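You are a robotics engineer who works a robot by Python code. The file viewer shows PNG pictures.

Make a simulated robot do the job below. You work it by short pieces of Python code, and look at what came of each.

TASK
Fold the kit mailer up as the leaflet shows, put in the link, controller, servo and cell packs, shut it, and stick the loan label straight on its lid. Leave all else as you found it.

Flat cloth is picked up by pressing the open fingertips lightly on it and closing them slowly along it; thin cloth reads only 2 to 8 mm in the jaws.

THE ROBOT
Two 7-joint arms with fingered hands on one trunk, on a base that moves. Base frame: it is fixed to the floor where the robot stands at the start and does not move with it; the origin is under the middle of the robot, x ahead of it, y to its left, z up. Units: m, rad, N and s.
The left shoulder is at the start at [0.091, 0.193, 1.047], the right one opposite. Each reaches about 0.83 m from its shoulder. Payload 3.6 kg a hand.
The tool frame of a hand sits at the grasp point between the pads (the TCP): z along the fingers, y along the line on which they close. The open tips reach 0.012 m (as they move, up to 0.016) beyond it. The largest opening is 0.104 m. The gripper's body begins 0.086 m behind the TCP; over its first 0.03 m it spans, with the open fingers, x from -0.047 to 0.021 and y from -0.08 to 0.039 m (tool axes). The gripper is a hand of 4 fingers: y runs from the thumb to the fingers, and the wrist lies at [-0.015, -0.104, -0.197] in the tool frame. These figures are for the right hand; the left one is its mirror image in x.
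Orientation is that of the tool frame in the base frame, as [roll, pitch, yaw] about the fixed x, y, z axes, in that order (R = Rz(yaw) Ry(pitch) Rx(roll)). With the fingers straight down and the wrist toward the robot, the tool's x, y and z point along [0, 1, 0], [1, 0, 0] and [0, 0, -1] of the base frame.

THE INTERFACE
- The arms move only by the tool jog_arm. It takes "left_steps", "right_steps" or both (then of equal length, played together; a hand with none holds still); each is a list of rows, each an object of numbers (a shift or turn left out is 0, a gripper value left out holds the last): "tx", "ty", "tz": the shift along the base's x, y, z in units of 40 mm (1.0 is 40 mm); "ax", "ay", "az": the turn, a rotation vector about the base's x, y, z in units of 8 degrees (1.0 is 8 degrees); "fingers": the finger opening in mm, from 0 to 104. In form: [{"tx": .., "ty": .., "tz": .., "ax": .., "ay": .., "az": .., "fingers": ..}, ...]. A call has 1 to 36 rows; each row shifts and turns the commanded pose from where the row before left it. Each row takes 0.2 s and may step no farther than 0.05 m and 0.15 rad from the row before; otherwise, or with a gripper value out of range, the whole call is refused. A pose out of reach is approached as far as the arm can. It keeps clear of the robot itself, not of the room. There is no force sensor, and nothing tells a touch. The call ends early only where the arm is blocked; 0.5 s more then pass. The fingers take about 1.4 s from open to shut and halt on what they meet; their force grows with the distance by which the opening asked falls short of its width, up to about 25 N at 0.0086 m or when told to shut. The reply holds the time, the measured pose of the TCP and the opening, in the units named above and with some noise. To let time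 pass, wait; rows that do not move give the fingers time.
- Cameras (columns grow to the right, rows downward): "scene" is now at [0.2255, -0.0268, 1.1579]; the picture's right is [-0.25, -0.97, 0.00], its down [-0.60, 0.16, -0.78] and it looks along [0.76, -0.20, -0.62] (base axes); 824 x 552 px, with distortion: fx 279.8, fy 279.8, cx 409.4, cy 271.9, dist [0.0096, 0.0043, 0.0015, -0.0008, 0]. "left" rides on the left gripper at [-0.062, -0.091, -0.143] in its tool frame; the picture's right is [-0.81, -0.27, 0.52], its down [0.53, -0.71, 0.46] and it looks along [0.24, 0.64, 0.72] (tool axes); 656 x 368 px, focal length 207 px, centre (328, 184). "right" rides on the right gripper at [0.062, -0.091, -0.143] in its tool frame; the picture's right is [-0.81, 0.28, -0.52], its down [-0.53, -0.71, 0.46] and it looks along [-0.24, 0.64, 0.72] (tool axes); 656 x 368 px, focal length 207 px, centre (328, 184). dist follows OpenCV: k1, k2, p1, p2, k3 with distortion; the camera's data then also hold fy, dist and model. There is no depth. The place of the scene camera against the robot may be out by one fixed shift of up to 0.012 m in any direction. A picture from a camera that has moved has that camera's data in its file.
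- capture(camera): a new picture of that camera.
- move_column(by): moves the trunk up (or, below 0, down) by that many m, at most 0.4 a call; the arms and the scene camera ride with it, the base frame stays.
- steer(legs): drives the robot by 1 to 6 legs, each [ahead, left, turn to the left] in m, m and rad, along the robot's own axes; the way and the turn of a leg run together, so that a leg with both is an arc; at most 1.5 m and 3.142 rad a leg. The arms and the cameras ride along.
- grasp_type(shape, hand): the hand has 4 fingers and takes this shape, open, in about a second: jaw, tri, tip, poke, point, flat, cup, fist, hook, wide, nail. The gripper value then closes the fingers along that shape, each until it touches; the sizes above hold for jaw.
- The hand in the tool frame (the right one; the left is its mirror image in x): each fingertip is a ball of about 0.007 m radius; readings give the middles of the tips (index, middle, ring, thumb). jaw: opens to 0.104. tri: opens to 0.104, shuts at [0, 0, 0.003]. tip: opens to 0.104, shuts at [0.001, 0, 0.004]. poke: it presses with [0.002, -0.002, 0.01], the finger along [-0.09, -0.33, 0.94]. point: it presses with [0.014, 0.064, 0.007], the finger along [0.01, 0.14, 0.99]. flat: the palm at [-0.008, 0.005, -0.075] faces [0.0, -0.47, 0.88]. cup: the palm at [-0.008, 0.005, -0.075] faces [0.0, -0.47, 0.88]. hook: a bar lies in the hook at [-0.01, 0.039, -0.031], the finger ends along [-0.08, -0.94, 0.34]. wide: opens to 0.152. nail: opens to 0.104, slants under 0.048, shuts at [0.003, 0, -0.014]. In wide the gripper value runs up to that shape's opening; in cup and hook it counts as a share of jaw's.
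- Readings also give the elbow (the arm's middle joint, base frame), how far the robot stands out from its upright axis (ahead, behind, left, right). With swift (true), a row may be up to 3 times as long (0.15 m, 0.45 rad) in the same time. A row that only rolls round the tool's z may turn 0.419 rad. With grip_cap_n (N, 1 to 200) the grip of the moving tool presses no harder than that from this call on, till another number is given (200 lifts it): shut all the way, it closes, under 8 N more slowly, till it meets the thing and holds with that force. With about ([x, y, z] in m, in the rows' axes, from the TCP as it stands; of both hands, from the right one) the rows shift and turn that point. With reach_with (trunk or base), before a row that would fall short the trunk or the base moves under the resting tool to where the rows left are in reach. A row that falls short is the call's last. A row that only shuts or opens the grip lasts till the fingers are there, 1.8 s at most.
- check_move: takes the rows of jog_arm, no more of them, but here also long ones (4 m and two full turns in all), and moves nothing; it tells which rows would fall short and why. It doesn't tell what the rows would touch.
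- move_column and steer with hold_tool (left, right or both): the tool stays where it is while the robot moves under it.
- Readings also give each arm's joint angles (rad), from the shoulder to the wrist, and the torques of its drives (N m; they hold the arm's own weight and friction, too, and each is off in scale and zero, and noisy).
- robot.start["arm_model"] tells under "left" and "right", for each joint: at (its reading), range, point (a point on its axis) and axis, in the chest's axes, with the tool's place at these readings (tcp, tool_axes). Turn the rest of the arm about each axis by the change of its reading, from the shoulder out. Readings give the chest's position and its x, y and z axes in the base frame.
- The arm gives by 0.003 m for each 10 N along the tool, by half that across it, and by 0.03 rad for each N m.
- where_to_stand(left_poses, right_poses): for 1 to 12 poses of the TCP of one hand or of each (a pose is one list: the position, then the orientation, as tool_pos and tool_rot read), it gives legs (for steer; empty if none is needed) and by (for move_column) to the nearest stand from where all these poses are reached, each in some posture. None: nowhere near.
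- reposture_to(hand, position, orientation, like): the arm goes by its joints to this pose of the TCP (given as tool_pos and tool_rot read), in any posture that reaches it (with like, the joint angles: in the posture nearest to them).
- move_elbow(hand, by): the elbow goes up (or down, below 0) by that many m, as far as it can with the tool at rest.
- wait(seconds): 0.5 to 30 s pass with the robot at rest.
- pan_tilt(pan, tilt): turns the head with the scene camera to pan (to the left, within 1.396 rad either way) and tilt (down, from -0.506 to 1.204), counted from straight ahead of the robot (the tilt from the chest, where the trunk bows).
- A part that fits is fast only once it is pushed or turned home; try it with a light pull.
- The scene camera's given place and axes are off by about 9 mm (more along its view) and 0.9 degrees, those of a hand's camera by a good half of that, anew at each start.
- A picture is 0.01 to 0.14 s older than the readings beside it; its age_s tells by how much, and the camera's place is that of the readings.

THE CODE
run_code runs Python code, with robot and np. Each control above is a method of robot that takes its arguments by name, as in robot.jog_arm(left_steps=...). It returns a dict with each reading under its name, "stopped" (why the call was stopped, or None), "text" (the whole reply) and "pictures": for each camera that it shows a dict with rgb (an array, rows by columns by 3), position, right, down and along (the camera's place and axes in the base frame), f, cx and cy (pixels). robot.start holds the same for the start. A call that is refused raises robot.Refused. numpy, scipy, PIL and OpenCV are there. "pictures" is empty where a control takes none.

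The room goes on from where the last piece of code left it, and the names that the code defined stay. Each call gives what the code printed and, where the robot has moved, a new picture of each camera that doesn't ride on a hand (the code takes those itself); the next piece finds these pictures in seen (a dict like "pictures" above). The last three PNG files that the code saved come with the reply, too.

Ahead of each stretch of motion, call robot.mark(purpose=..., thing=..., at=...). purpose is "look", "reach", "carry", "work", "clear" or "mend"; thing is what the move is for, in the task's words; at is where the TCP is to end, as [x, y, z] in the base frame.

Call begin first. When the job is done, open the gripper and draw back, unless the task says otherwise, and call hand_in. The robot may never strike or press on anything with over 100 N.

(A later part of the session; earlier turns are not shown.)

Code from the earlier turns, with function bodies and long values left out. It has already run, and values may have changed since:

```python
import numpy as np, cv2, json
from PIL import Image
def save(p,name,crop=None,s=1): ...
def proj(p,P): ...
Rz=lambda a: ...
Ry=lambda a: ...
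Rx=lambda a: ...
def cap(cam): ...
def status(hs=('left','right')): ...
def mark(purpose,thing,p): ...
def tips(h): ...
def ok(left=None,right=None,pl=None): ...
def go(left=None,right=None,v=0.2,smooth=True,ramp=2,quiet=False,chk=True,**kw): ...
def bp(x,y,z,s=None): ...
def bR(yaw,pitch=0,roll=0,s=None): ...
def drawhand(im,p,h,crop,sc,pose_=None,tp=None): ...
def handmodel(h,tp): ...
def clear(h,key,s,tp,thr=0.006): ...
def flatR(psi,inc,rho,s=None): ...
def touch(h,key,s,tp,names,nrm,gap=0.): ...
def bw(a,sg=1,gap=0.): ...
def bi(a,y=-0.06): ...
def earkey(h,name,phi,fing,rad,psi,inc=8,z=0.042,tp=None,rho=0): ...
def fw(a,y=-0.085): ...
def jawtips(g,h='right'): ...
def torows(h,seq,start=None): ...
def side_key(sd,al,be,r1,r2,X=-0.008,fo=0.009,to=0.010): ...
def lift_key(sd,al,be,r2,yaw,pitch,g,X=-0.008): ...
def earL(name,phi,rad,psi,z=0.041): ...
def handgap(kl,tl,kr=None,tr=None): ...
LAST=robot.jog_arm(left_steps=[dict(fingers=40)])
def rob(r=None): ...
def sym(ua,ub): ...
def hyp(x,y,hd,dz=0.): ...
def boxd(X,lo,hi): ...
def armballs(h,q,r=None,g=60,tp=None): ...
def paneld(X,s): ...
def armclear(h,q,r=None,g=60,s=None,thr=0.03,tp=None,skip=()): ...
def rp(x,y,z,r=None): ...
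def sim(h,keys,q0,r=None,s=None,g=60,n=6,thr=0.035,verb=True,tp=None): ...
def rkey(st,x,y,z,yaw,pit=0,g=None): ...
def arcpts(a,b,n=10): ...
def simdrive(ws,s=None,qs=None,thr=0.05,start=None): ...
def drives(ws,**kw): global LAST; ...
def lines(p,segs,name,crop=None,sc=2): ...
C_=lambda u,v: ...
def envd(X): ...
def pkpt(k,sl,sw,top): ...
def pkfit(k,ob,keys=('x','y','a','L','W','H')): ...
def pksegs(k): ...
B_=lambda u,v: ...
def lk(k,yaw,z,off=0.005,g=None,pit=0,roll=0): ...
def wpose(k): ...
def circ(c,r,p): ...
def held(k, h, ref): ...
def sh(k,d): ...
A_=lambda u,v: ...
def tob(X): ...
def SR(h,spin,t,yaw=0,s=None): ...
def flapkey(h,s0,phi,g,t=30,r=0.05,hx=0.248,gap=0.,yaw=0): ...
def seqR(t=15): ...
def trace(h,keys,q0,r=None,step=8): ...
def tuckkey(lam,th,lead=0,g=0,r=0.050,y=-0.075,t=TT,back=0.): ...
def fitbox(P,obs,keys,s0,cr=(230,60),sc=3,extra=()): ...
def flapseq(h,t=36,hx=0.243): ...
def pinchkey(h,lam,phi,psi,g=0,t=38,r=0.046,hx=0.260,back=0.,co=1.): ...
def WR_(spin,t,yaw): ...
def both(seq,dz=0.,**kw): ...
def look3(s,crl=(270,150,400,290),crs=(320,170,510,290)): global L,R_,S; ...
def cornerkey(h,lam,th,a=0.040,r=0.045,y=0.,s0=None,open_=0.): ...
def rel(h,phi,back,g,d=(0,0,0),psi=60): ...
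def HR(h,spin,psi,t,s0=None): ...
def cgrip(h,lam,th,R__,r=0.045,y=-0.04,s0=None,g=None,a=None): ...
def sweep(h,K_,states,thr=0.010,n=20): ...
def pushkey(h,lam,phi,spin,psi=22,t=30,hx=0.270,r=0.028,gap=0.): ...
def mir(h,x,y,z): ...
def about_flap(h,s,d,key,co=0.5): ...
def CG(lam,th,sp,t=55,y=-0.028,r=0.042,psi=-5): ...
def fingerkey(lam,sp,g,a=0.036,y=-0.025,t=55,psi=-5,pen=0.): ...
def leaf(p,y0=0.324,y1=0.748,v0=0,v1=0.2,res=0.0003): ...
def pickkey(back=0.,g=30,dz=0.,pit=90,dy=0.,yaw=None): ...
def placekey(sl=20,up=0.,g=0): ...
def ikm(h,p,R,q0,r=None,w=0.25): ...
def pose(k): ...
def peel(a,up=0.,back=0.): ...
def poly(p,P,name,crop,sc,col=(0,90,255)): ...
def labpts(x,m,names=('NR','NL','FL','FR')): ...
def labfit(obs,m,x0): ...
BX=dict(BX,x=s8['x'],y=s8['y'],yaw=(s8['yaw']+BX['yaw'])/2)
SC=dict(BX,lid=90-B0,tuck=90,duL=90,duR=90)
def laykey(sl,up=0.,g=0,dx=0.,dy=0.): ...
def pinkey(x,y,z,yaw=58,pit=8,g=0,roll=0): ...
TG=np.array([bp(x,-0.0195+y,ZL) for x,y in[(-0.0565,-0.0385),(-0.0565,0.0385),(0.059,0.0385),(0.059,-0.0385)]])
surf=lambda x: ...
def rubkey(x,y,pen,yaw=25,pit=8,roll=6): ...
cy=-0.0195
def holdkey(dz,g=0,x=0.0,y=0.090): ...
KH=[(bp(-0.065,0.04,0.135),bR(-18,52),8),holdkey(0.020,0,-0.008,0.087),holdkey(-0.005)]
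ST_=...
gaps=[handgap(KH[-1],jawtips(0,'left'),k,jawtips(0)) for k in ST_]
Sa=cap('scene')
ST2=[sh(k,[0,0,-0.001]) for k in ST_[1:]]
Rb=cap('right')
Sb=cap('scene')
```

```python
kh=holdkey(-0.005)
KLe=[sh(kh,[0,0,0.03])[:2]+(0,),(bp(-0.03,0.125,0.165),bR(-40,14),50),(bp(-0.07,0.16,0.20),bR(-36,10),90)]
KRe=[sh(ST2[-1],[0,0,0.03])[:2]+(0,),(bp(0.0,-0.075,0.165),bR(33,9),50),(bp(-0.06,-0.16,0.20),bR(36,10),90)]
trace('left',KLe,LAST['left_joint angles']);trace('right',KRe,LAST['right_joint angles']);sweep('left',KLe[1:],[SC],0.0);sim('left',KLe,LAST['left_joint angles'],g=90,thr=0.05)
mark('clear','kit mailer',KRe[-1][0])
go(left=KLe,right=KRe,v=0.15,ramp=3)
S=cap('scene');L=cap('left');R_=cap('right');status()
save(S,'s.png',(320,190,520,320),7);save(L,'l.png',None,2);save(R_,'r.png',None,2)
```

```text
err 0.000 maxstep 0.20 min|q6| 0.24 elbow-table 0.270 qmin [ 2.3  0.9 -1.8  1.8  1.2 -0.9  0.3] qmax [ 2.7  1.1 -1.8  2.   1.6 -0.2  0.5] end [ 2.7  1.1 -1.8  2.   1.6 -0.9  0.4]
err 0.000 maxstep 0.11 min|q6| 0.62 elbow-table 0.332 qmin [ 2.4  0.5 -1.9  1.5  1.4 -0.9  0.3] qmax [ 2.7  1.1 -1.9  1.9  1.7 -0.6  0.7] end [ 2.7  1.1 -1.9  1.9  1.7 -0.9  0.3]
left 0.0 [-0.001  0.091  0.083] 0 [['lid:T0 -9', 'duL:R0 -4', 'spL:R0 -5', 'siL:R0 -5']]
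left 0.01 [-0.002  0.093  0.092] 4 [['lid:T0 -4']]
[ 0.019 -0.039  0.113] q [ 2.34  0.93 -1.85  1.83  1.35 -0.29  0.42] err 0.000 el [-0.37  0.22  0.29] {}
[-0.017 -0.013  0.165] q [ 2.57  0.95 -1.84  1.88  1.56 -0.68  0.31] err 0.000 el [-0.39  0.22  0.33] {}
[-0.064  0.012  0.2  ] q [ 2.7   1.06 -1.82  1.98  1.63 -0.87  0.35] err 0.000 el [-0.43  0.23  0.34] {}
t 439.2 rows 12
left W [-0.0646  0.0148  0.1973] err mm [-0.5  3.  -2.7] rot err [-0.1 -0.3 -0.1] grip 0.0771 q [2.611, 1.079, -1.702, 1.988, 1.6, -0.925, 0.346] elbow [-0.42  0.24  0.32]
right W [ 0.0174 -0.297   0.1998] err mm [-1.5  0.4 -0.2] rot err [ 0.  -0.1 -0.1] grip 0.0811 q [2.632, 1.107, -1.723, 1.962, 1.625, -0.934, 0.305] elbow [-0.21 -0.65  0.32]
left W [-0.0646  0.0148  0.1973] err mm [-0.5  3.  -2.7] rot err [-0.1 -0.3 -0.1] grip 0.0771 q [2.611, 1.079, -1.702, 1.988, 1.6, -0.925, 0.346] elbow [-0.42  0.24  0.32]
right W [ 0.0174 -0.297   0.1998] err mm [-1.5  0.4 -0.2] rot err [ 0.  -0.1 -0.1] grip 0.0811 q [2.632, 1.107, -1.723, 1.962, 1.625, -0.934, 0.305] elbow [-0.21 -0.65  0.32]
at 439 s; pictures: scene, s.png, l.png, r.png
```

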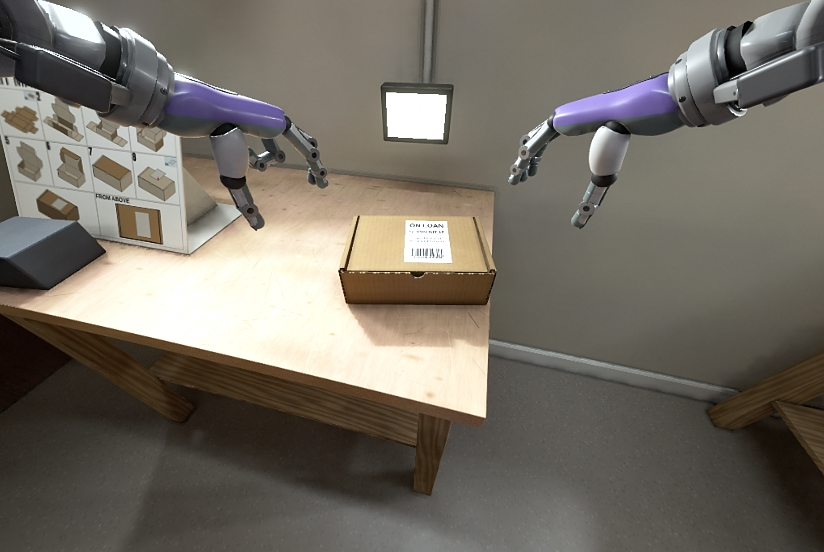

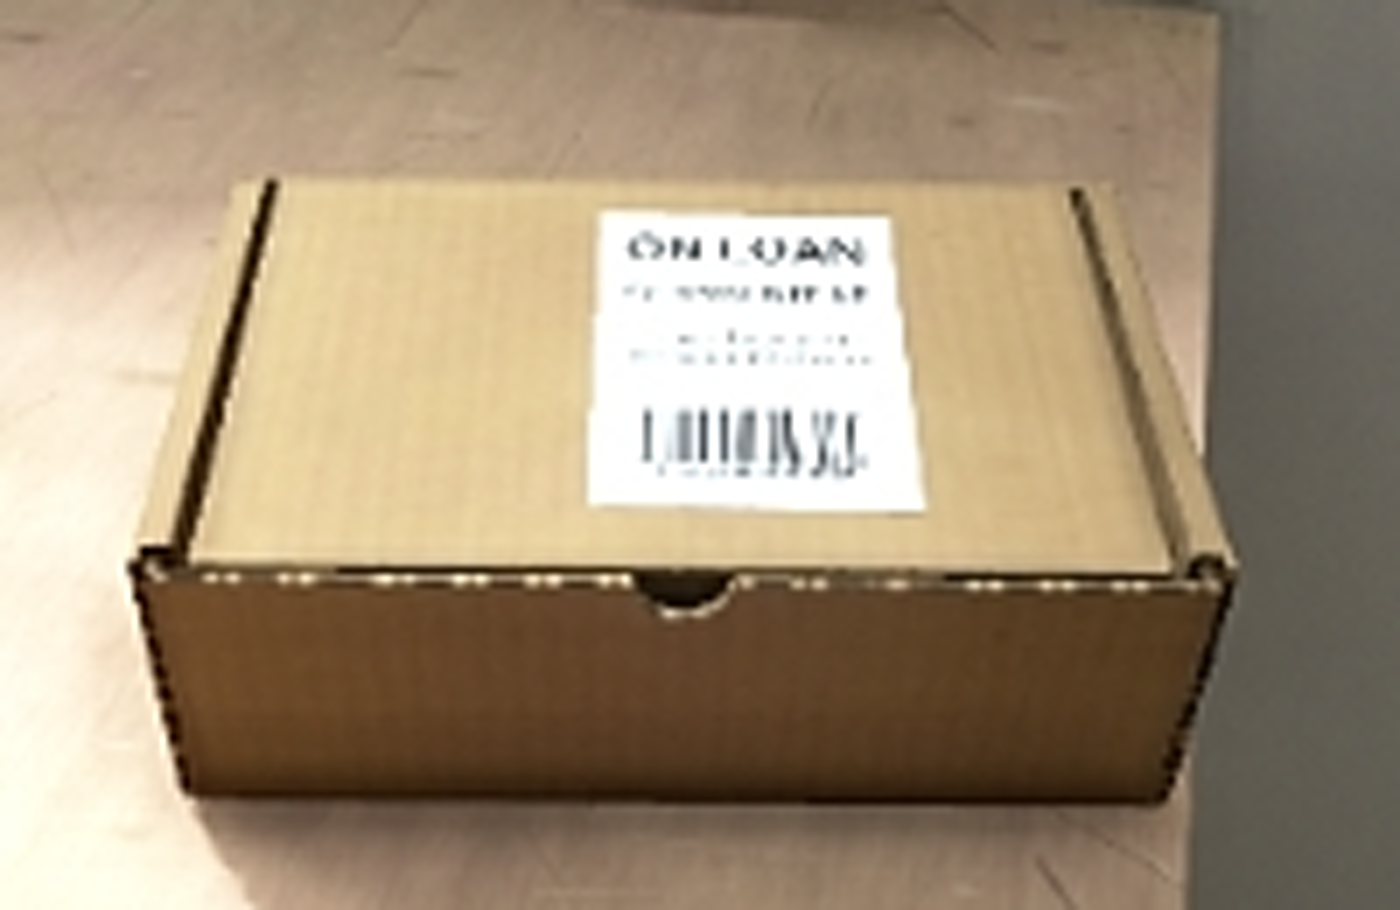

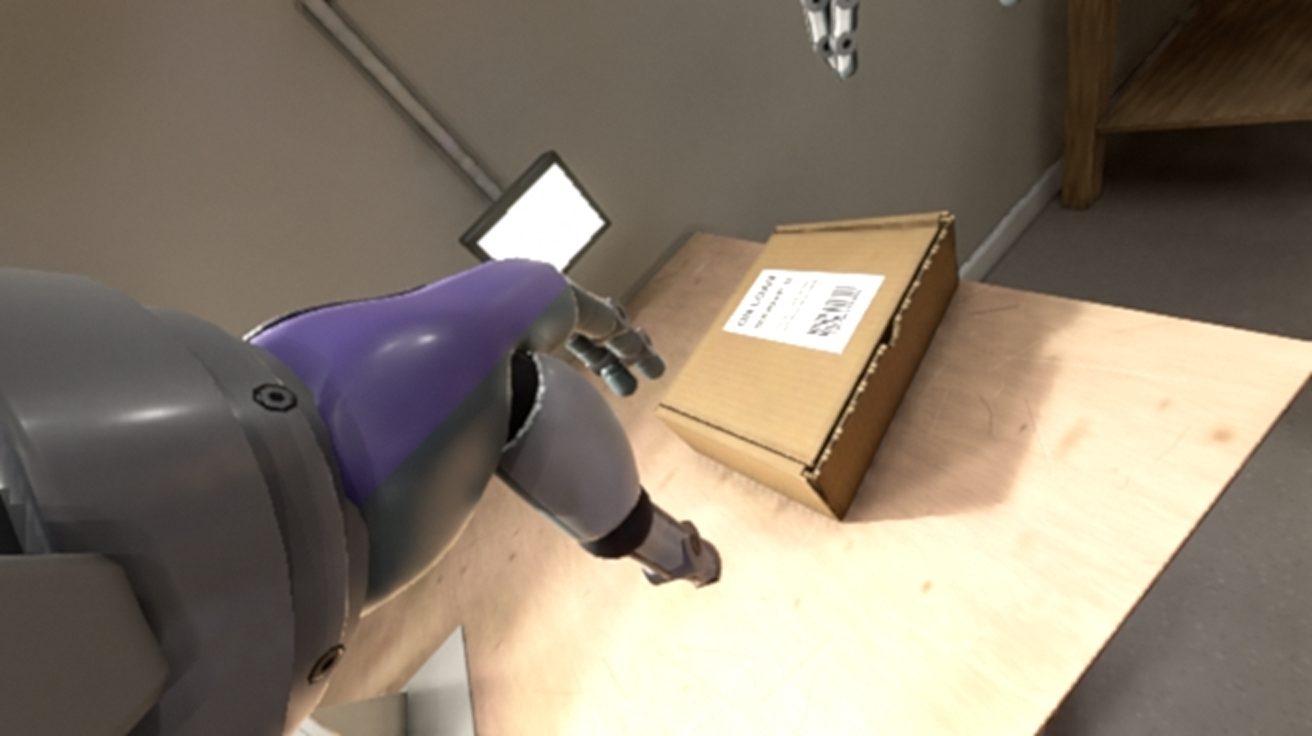

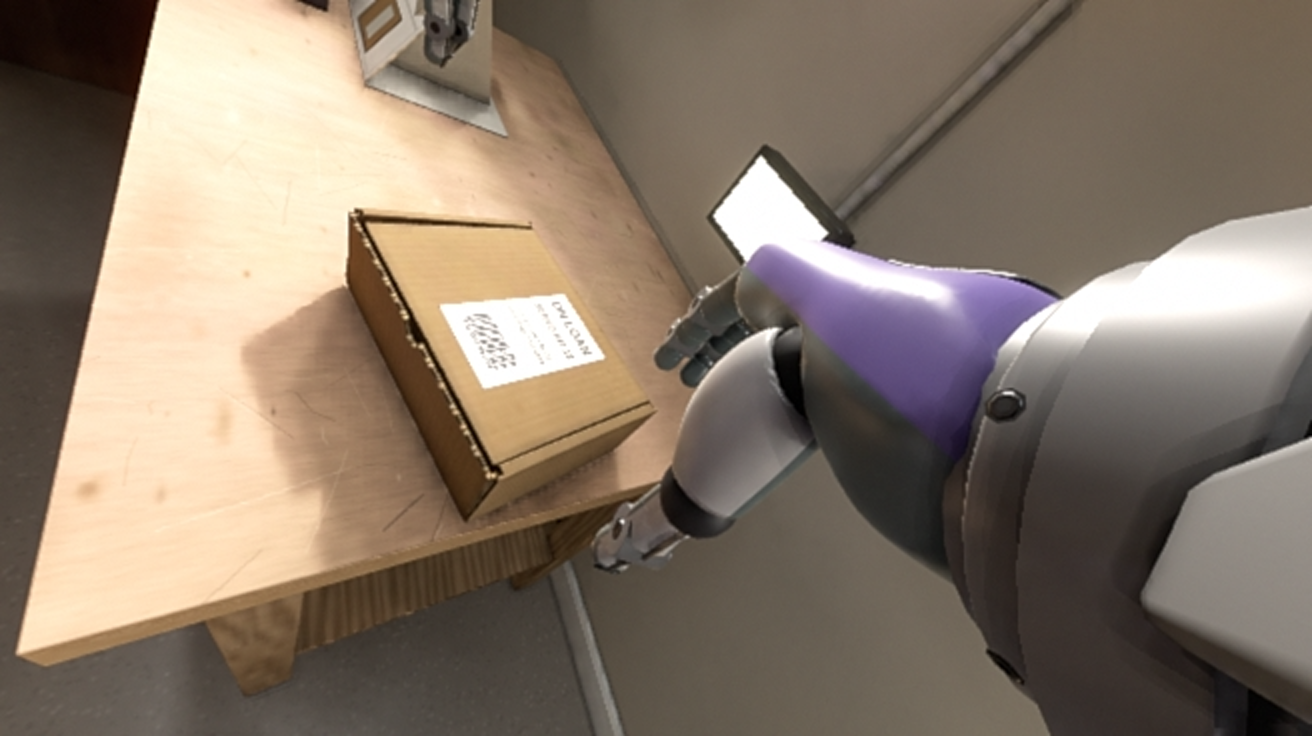

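```python
LAST=robot.wait(seconds=3)
S=cap('scene');L=cap('left');R_=cap('right')
def boxview(p,res=0.0004):
    xs=np.arange(0.095,-0.095,-res);ys=np.arange(0.135,-0.135,-res);X,Y=np.meshgrid(xs,ys,indexing='ij')
    P=np.stack([X,Y,0*X],-1)@Rz(BX['yaw']).T+[BX['x'],BX['y'],0];P[...,2]=0.0785+0.02*X
    uv=proj(p,P).astype(np.float32);im=cv2.remap(p['rgb'],uv[...,0],uv[...,1],cv2.INTER_CUBIC)
    mk=((im.min(2)>190)&(abs(X)<0.068)&(abs(Y+0.02)<0.055)).astype(np.uint8);mk=cv2.morphologyEx(mk,cv2.MORPH_CLOSE,np.ones((25,25),np.uint8))
    c=max(cv2.findContours(mk,cv2.RETR_EXTERNAL,cv2.CHAIN_APPROX_NONE)[0],key=cv2.contourArea);(u,v),(w,h),a=cv2.minAreaRect(c)
    print('label centre x %.4f y %.4f size %.3f %.3f angle %.1f'%(0.095-v*res,0.135-u*res,w*res,h*res,(a+45)%90-45));return im
Image.fromarray(np.vstack([np.hstack([boxview(S),boxview(L)]),np.hstack([boxview(R_),cv2.resize(S['rgb'][60:310,0:355],(676,475))[:475,:675] if False else boxview(S)])])).save('a.png')
lines(S,[(np.array([-0.015,0.324,0]),np.array([0.136,0.324,0.264])),(np.array([-0.156,0.484,0.073]),np.array([-0.047,0.497,0.073]))],'b.png',(0,60,330,310),4)
```

```text
label centre x 0.0030 y -0.0170 size 0.078 0.118 angle 0.8
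label centre x 0.0027 y -0.0203 size 0.078 0.117 angle 1.5
label centre x 0.0058 y -0.0204 size 0.077 0.117 angle 0.6
label centre x 0.0030 y -0.0170 size 0.078 0.118 angle 0.8
at 442 s; pictures: scene, a.png, b.png
```

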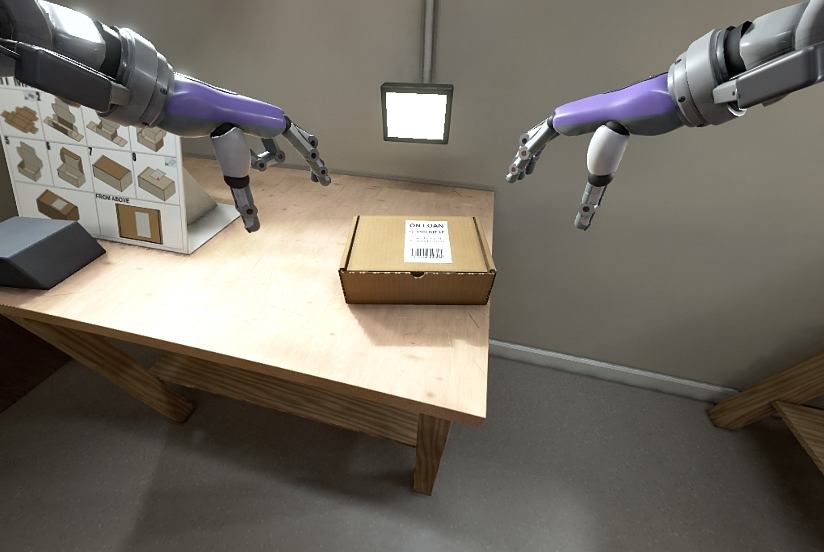

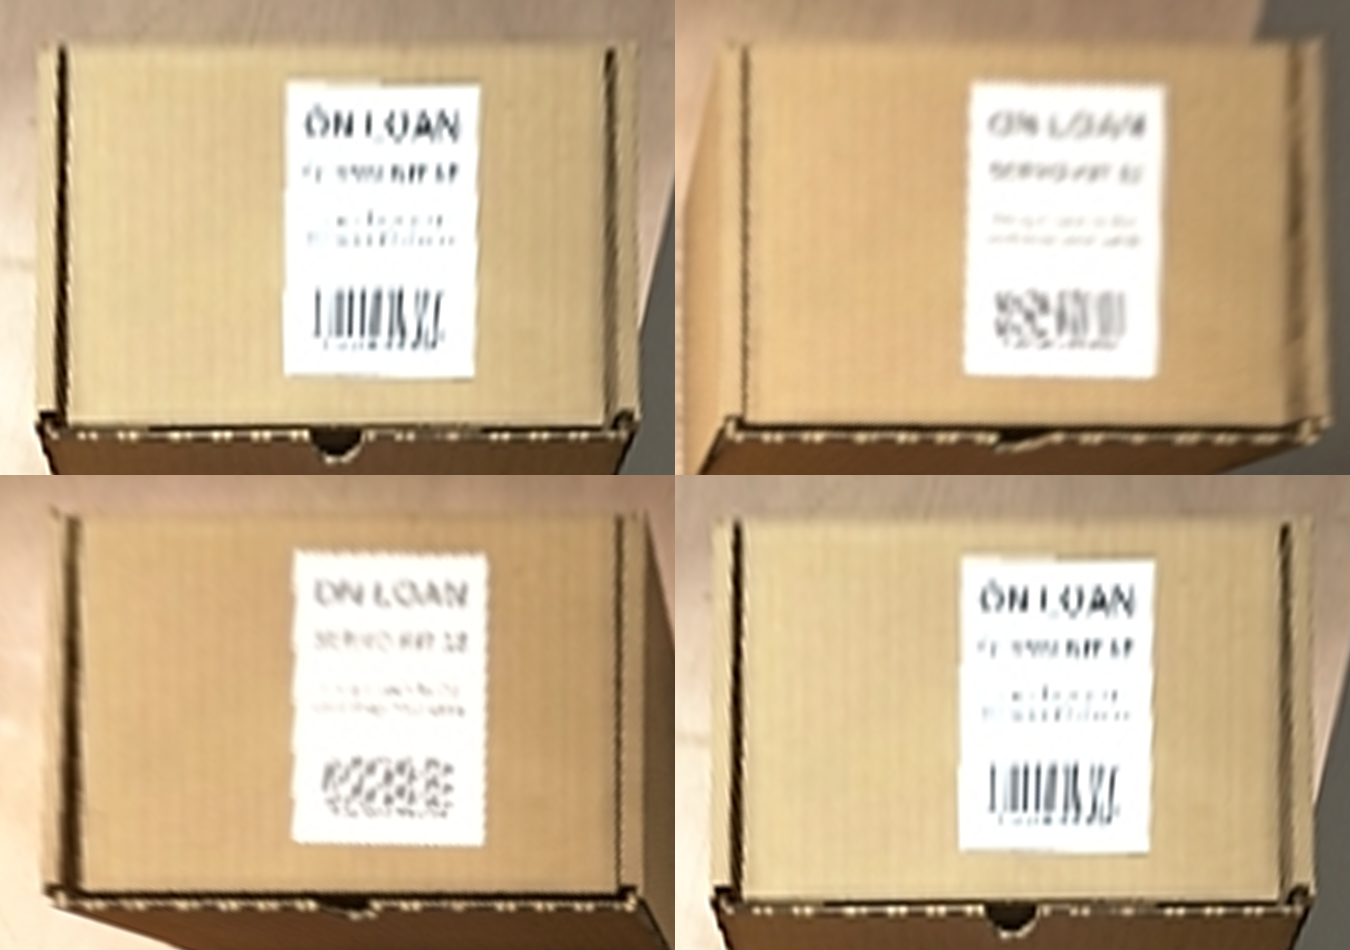

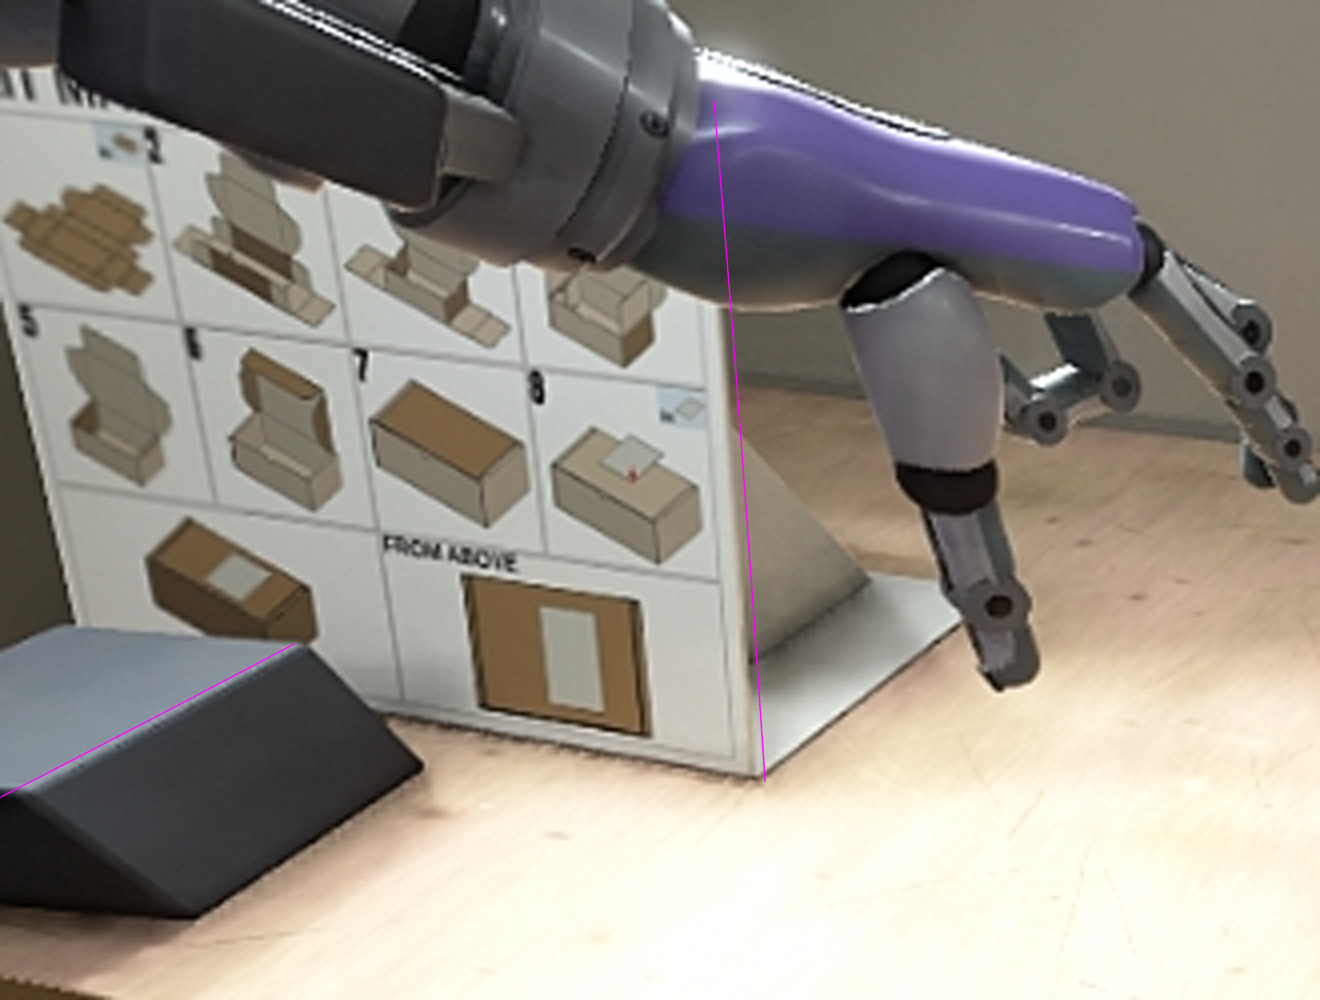

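Request:
hand_in()

```text
Handed in.
```

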